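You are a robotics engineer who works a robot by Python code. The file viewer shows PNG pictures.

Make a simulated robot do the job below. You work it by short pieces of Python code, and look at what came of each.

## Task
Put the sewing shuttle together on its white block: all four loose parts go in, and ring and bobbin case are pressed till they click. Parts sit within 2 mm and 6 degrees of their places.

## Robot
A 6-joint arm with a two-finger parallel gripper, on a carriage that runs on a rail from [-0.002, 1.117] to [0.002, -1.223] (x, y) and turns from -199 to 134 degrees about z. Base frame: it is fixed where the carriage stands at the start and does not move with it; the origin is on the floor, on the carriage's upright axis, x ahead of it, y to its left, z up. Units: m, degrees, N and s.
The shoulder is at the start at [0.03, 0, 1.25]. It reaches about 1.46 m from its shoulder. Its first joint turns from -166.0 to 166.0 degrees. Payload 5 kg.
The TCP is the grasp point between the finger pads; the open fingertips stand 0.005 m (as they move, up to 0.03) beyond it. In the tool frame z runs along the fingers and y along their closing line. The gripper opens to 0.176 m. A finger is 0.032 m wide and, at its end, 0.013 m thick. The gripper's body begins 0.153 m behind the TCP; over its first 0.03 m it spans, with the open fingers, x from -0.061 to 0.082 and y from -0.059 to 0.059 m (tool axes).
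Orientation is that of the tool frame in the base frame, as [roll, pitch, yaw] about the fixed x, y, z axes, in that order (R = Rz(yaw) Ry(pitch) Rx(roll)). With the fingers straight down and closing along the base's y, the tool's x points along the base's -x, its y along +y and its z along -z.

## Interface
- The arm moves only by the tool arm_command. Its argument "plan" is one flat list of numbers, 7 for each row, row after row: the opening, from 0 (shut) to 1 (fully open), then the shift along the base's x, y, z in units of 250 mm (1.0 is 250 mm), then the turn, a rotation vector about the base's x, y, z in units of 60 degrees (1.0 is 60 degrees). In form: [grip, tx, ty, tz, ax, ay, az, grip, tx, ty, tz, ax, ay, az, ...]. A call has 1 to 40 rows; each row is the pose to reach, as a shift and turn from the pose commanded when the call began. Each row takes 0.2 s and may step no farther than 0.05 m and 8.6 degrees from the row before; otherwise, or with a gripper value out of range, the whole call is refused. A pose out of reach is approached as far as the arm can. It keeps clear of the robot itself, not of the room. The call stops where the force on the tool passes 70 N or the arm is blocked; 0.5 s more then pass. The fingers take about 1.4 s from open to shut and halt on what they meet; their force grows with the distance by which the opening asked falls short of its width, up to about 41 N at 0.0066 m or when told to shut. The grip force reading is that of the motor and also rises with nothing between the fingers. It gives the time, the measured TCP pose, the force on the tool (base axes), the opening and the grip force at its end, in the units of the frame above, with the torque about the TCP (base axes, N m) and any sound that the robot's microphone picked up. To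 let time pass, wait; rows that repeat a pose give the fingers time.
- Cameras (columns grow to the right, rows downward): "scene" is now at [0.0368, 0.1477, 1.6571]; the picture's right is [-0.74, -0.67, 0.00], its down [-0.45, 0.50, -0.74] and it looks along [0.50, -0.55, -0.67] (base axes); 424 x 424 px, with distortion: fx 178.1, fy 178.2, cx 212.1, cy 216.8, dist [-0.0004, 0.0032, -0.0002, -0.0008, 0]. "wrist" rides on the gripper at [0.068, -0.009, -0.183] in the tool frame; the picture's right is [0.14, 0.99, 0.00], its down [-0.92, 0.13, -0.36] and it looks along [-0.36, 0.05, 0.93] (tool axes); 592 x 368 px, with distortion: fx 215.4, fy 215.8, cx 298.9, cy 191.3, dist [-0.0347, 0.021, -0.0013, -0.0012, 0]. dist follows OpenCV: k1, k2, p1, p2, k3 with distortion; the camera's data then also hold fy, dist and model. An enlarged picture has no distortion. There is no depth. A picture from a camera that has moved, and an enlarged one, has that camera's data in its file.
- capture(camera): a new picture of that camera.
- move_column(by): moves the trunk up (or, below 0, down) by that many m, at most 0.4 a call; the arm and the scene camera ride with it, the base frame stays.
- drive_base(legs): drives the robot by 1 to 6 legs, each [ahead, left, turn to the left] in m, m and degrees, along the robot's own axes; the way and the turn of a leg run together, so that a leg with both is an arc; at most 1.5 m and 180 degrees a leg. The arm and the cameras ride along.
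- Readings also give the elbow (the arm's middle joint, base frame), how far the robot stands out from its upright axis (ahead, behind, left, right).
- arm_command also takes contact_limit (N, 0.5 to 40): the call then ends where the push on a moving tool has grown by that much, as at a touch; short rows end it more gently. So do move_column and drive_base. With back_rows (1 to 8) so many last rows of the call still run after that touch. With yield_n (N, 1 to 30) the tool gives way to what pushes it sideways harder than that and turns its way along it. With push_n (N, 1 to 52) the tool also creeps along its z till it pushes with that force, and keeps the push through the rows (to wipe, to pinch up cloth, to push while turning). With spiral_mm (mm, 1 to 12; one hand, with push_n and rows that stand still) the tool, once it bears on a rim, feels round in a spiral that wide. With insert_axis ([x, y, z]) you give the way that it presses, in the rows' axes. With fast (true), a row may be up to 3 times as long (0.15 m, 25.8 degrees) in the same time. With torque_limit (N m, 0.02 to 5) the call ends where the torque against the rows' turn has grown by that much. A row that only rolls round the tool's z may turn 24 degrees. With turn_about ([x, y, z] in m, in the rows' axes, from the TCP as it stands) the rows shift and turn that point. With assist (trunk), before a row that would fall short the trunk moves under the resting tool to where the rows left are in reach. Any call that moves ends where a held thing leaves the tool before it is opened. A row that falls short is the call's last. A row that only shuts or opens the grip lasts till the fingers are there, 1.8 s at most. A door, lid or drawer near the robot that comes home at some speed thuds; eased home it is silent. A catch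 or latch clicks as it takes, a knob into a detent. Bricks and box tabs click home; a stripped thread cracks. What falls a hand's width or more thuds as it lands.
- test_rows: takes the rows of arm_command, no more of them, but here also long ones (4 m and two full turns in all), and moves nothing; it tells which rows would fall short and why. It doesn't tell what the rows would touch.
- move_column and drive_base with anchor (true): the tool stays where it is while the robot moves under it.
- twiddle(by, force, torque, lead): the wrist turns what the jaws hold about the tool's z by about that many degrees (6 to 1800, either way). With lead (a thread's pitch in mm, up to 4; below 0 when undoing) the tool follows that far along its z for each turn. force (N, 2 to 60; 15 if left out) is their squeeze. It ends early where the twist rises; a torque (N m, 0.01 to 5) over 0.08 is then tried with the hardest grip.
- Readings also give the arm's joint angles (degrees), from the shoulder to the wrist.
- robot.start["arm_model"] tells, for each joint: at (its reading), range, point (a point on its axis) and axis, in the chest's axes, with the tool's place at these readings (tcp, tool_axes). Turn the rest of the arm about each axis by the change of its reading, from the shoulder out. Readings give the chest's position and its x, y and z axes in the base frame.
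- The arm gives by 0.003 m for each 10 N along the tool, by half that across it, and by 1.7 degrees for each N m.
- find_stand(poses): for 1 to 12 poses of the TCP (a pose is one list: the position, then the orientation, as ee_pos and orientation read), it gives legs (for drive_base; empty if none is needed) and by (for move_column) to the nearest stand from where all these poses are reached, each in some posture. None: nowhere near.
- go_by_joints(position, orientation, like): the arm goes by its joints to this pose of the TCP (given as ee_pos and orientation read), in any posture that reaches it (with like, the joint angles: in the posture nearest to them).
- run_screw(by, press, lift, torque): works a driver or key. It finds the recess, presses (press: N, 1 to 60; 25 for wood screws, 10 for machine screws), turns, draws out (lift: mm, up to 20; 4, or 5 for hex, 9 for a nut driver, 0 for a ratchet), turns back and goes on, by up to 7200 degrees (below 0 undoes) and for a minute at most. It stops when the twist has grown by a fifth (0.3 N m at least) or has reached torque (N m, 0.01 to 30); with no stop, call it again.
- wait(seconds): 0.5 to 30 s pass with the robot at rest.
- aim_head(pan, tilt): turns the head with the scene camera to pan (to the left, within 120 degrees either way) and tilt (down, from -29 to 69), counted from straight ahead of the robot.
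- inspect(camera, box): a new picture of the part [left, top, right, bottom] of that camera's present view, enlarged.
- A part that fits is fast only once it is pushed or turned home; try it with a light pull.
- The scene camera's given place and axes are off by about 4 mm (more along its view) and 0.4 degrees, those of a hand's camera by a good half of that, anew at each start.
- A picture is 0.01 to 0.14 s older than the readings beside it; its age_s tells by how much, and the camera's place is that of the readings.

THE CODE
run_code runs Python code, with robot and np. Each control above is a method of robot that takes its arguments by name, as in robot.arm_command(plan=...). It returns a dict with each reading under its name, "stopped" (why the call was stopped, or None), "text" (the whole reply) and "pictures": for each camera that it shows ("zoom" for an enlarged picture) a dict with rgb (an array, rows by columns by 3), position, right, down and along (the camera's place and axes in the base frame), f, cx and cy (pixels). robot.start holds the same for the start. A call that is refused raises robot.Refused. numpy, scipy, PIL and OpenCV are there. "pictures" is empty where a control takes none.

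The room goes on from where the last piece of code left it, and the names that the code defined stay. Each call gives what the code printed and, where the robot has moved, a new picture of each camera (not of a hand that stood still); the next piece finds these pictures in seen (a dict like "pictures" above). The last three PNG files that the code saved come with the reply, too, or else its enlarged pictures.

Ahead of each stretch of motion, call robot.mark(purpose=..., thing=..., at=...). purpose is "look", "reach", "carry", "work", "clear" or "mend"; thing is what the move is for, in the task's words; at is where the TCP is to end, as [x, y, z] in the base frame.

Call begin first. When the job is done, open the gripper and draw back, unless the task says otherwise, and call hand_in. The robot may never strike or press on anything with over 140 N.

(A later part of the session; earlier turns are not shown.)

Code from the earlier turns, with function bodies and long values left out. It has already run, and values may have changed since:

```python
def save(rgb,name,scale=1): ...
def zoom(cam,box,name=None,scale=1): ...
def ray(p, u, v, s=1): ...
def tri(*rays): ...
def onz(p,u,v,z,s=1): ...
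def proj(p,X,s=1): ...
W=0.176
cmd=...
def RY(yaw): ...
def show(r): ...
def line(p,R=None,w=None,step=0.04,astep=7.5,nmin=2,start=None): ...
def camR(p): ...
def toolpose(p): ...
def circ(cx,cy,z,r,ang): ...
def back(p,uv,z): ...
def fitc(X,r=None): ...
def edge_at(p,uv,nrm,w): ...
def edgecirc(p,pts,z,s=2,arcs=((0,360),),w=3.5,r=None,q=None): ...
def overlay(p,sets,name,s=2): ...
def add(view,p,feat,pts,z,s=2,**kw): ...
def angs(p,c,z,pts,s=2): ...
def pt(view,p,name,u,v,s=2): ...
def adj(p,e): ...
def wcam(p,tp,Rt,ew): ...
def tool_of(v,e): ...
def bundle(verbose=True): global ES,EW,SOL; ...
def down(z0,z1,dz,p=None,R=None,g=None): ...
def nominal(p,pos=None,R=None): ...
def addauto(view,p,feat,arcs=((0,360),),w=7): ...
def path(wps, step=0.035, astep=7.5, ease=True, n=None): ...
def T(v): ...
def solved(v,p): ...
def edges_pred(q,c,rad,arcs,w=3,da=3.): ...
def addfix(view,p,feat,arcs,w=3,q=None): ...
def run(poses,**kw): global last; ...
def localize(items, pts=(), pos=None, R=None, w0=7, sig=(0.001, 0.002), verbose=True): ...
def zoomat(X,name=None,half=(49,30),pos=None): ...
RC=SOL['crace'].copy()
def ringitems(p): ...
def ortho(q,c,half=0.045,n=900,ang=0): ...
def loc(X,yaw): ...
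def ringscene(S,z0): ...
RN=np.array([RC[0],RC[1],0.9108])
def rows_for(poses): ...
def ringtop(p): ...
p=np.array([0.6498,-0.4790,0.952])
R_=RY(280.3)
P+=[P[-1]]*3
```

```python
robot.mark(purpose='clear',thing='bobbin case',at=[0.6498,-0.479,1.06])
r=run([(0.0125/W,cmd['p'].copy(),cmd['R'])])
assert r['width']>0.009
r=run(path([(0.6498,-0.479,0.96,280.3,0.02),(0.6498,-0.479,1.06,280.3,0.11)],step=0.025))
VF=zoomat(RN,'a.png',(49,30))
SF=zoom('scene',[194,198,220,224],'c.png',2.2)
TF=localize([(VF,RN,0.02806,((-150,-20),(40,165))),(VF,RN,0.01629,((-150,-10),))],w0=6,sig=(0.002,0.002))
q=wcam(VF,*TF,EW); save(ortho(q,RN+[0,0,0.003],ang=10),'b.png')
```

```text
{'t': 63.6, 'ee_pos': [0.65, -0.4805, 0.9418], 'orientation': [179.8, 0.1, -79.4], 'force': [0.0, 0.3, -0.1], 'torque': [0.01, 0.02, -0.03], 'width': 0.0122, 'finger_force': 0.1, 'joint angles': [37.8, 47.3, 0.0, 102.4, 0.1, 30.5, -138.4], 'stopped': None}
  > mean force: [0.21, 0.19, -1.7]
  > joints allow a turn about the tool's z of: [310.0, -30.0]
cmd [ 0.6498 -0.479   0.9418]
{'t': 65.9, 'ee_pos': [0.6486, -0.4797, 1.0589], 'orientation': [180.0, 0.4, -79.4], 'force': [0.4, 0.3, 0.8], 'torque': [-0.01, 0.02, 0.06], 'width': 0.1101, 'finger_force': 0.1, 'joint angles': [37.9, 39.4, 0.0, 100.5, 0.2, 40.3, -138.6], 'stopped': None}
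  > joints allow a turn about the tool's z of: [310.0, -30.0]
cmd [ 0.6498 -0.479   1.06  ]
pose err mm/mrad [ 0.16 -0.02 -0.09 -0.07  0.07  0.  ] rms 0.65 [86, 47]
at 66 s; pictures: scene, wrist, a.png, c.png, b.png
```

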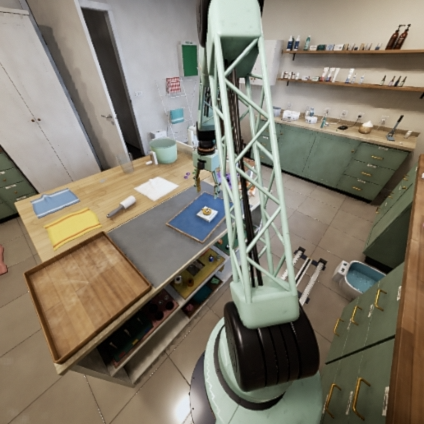

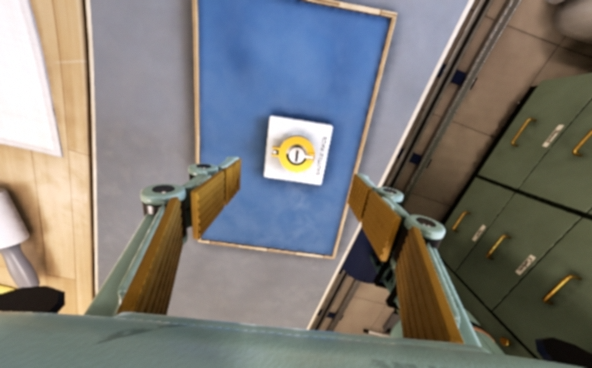

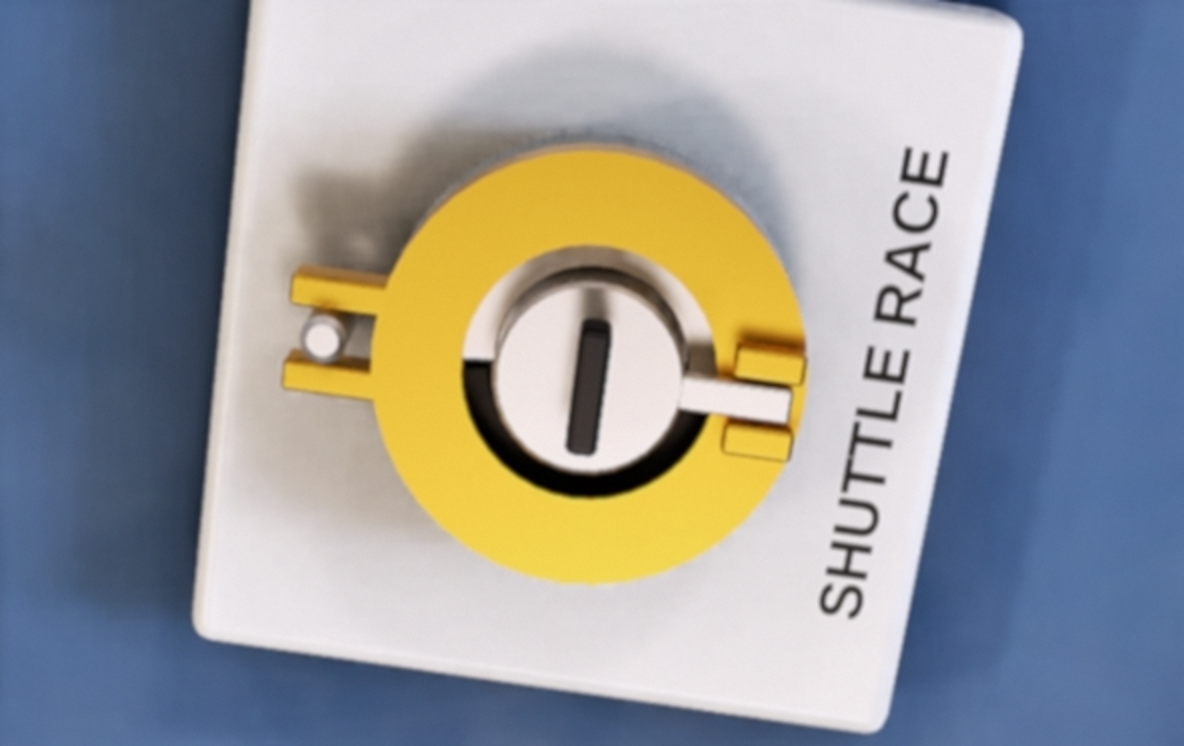

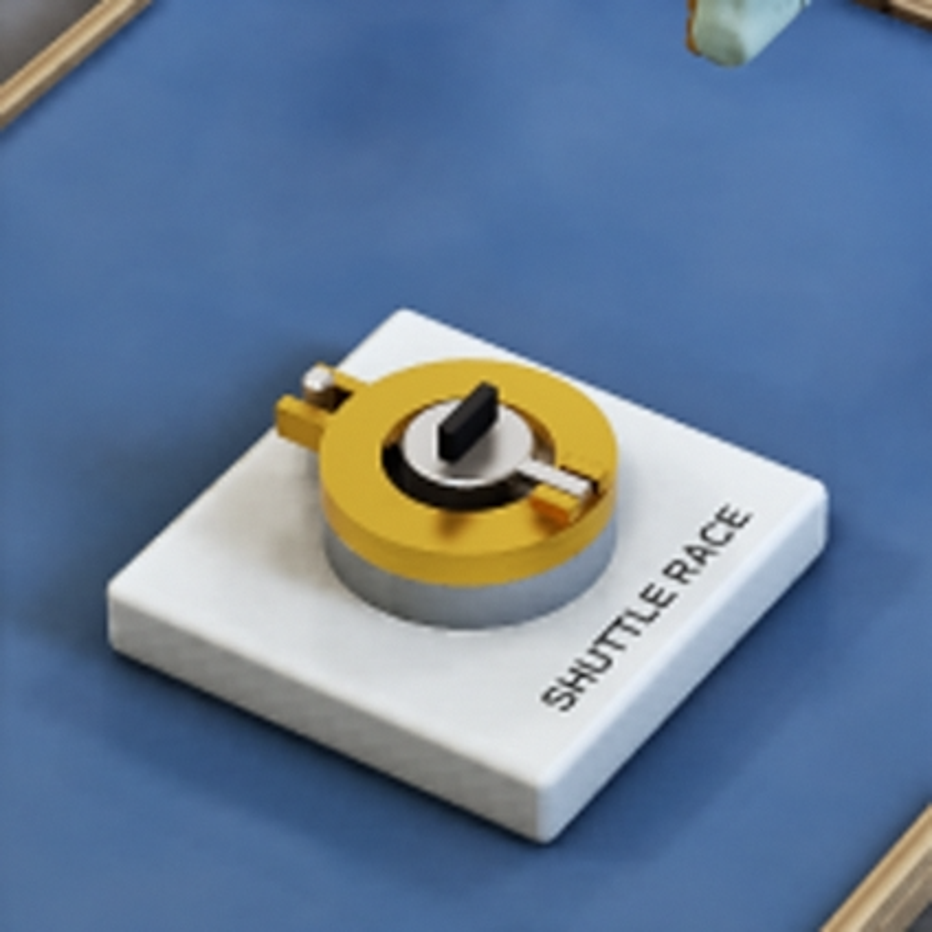

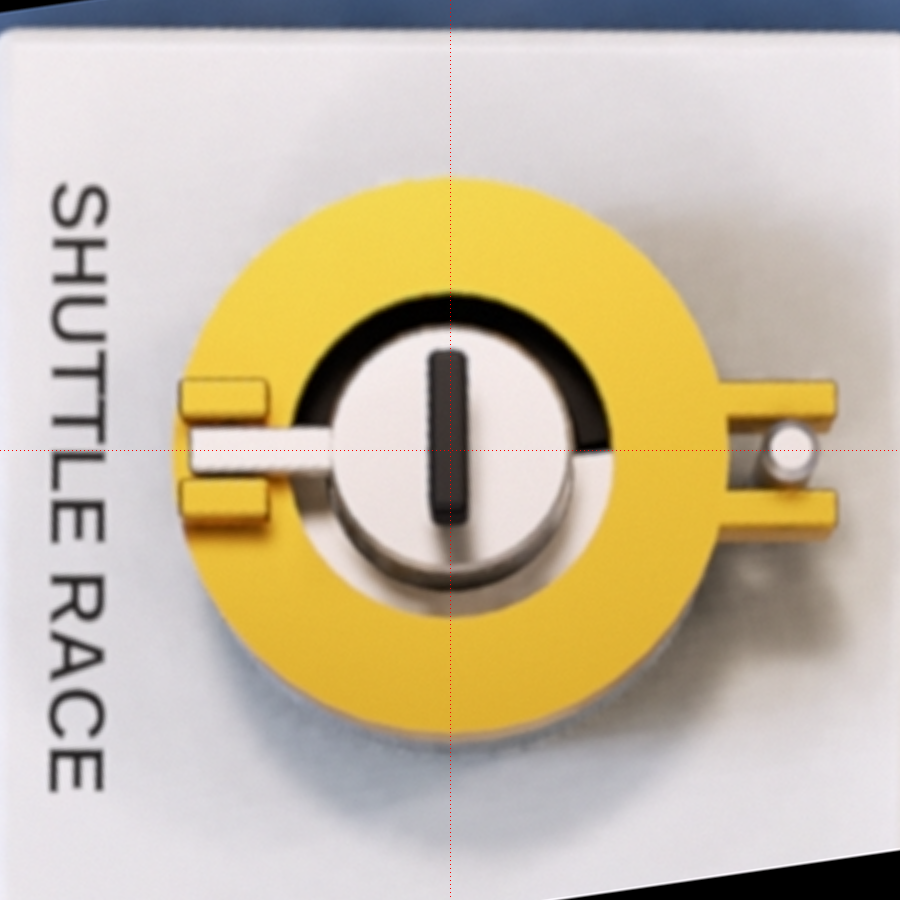

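```python
qs=adj(SF,ES); ringscene(SF,0.911)
c1,_,m=edgecirc(qs,[(401,438),(467,397),(533,438),(467,481)],0.9145,2.2,arcs=((20,170),),w=2.5)
X=np.r_[c1[:2],0.9145];o=qs['position']
print('case top',tri((o,(X-o)/np.linalg.norm(X-o)),ray(q,589,377,2)),'race',RC)
print('horn tip',tri(ray(qs,587,485,2.2),ray(q,790,405,2)))
```

```text
ring top on axis [ 0.6505 -0.4788  0.9109] [0.0003, 0.0003] 0.17323128795133577
case top (array([ 0.6505, -0.4788,  0.9135]), [0.0001, 0.0001]) race [ 0.6506 -0.4786  0.9031]
horn tip (array([ 0.625 , -0.4838,  0.9151]), [0.0002, 0.0002])
at 66 s; pictures: none, as the robot has not moved
```

Request:
hand_in()

```text
Handed in.
```

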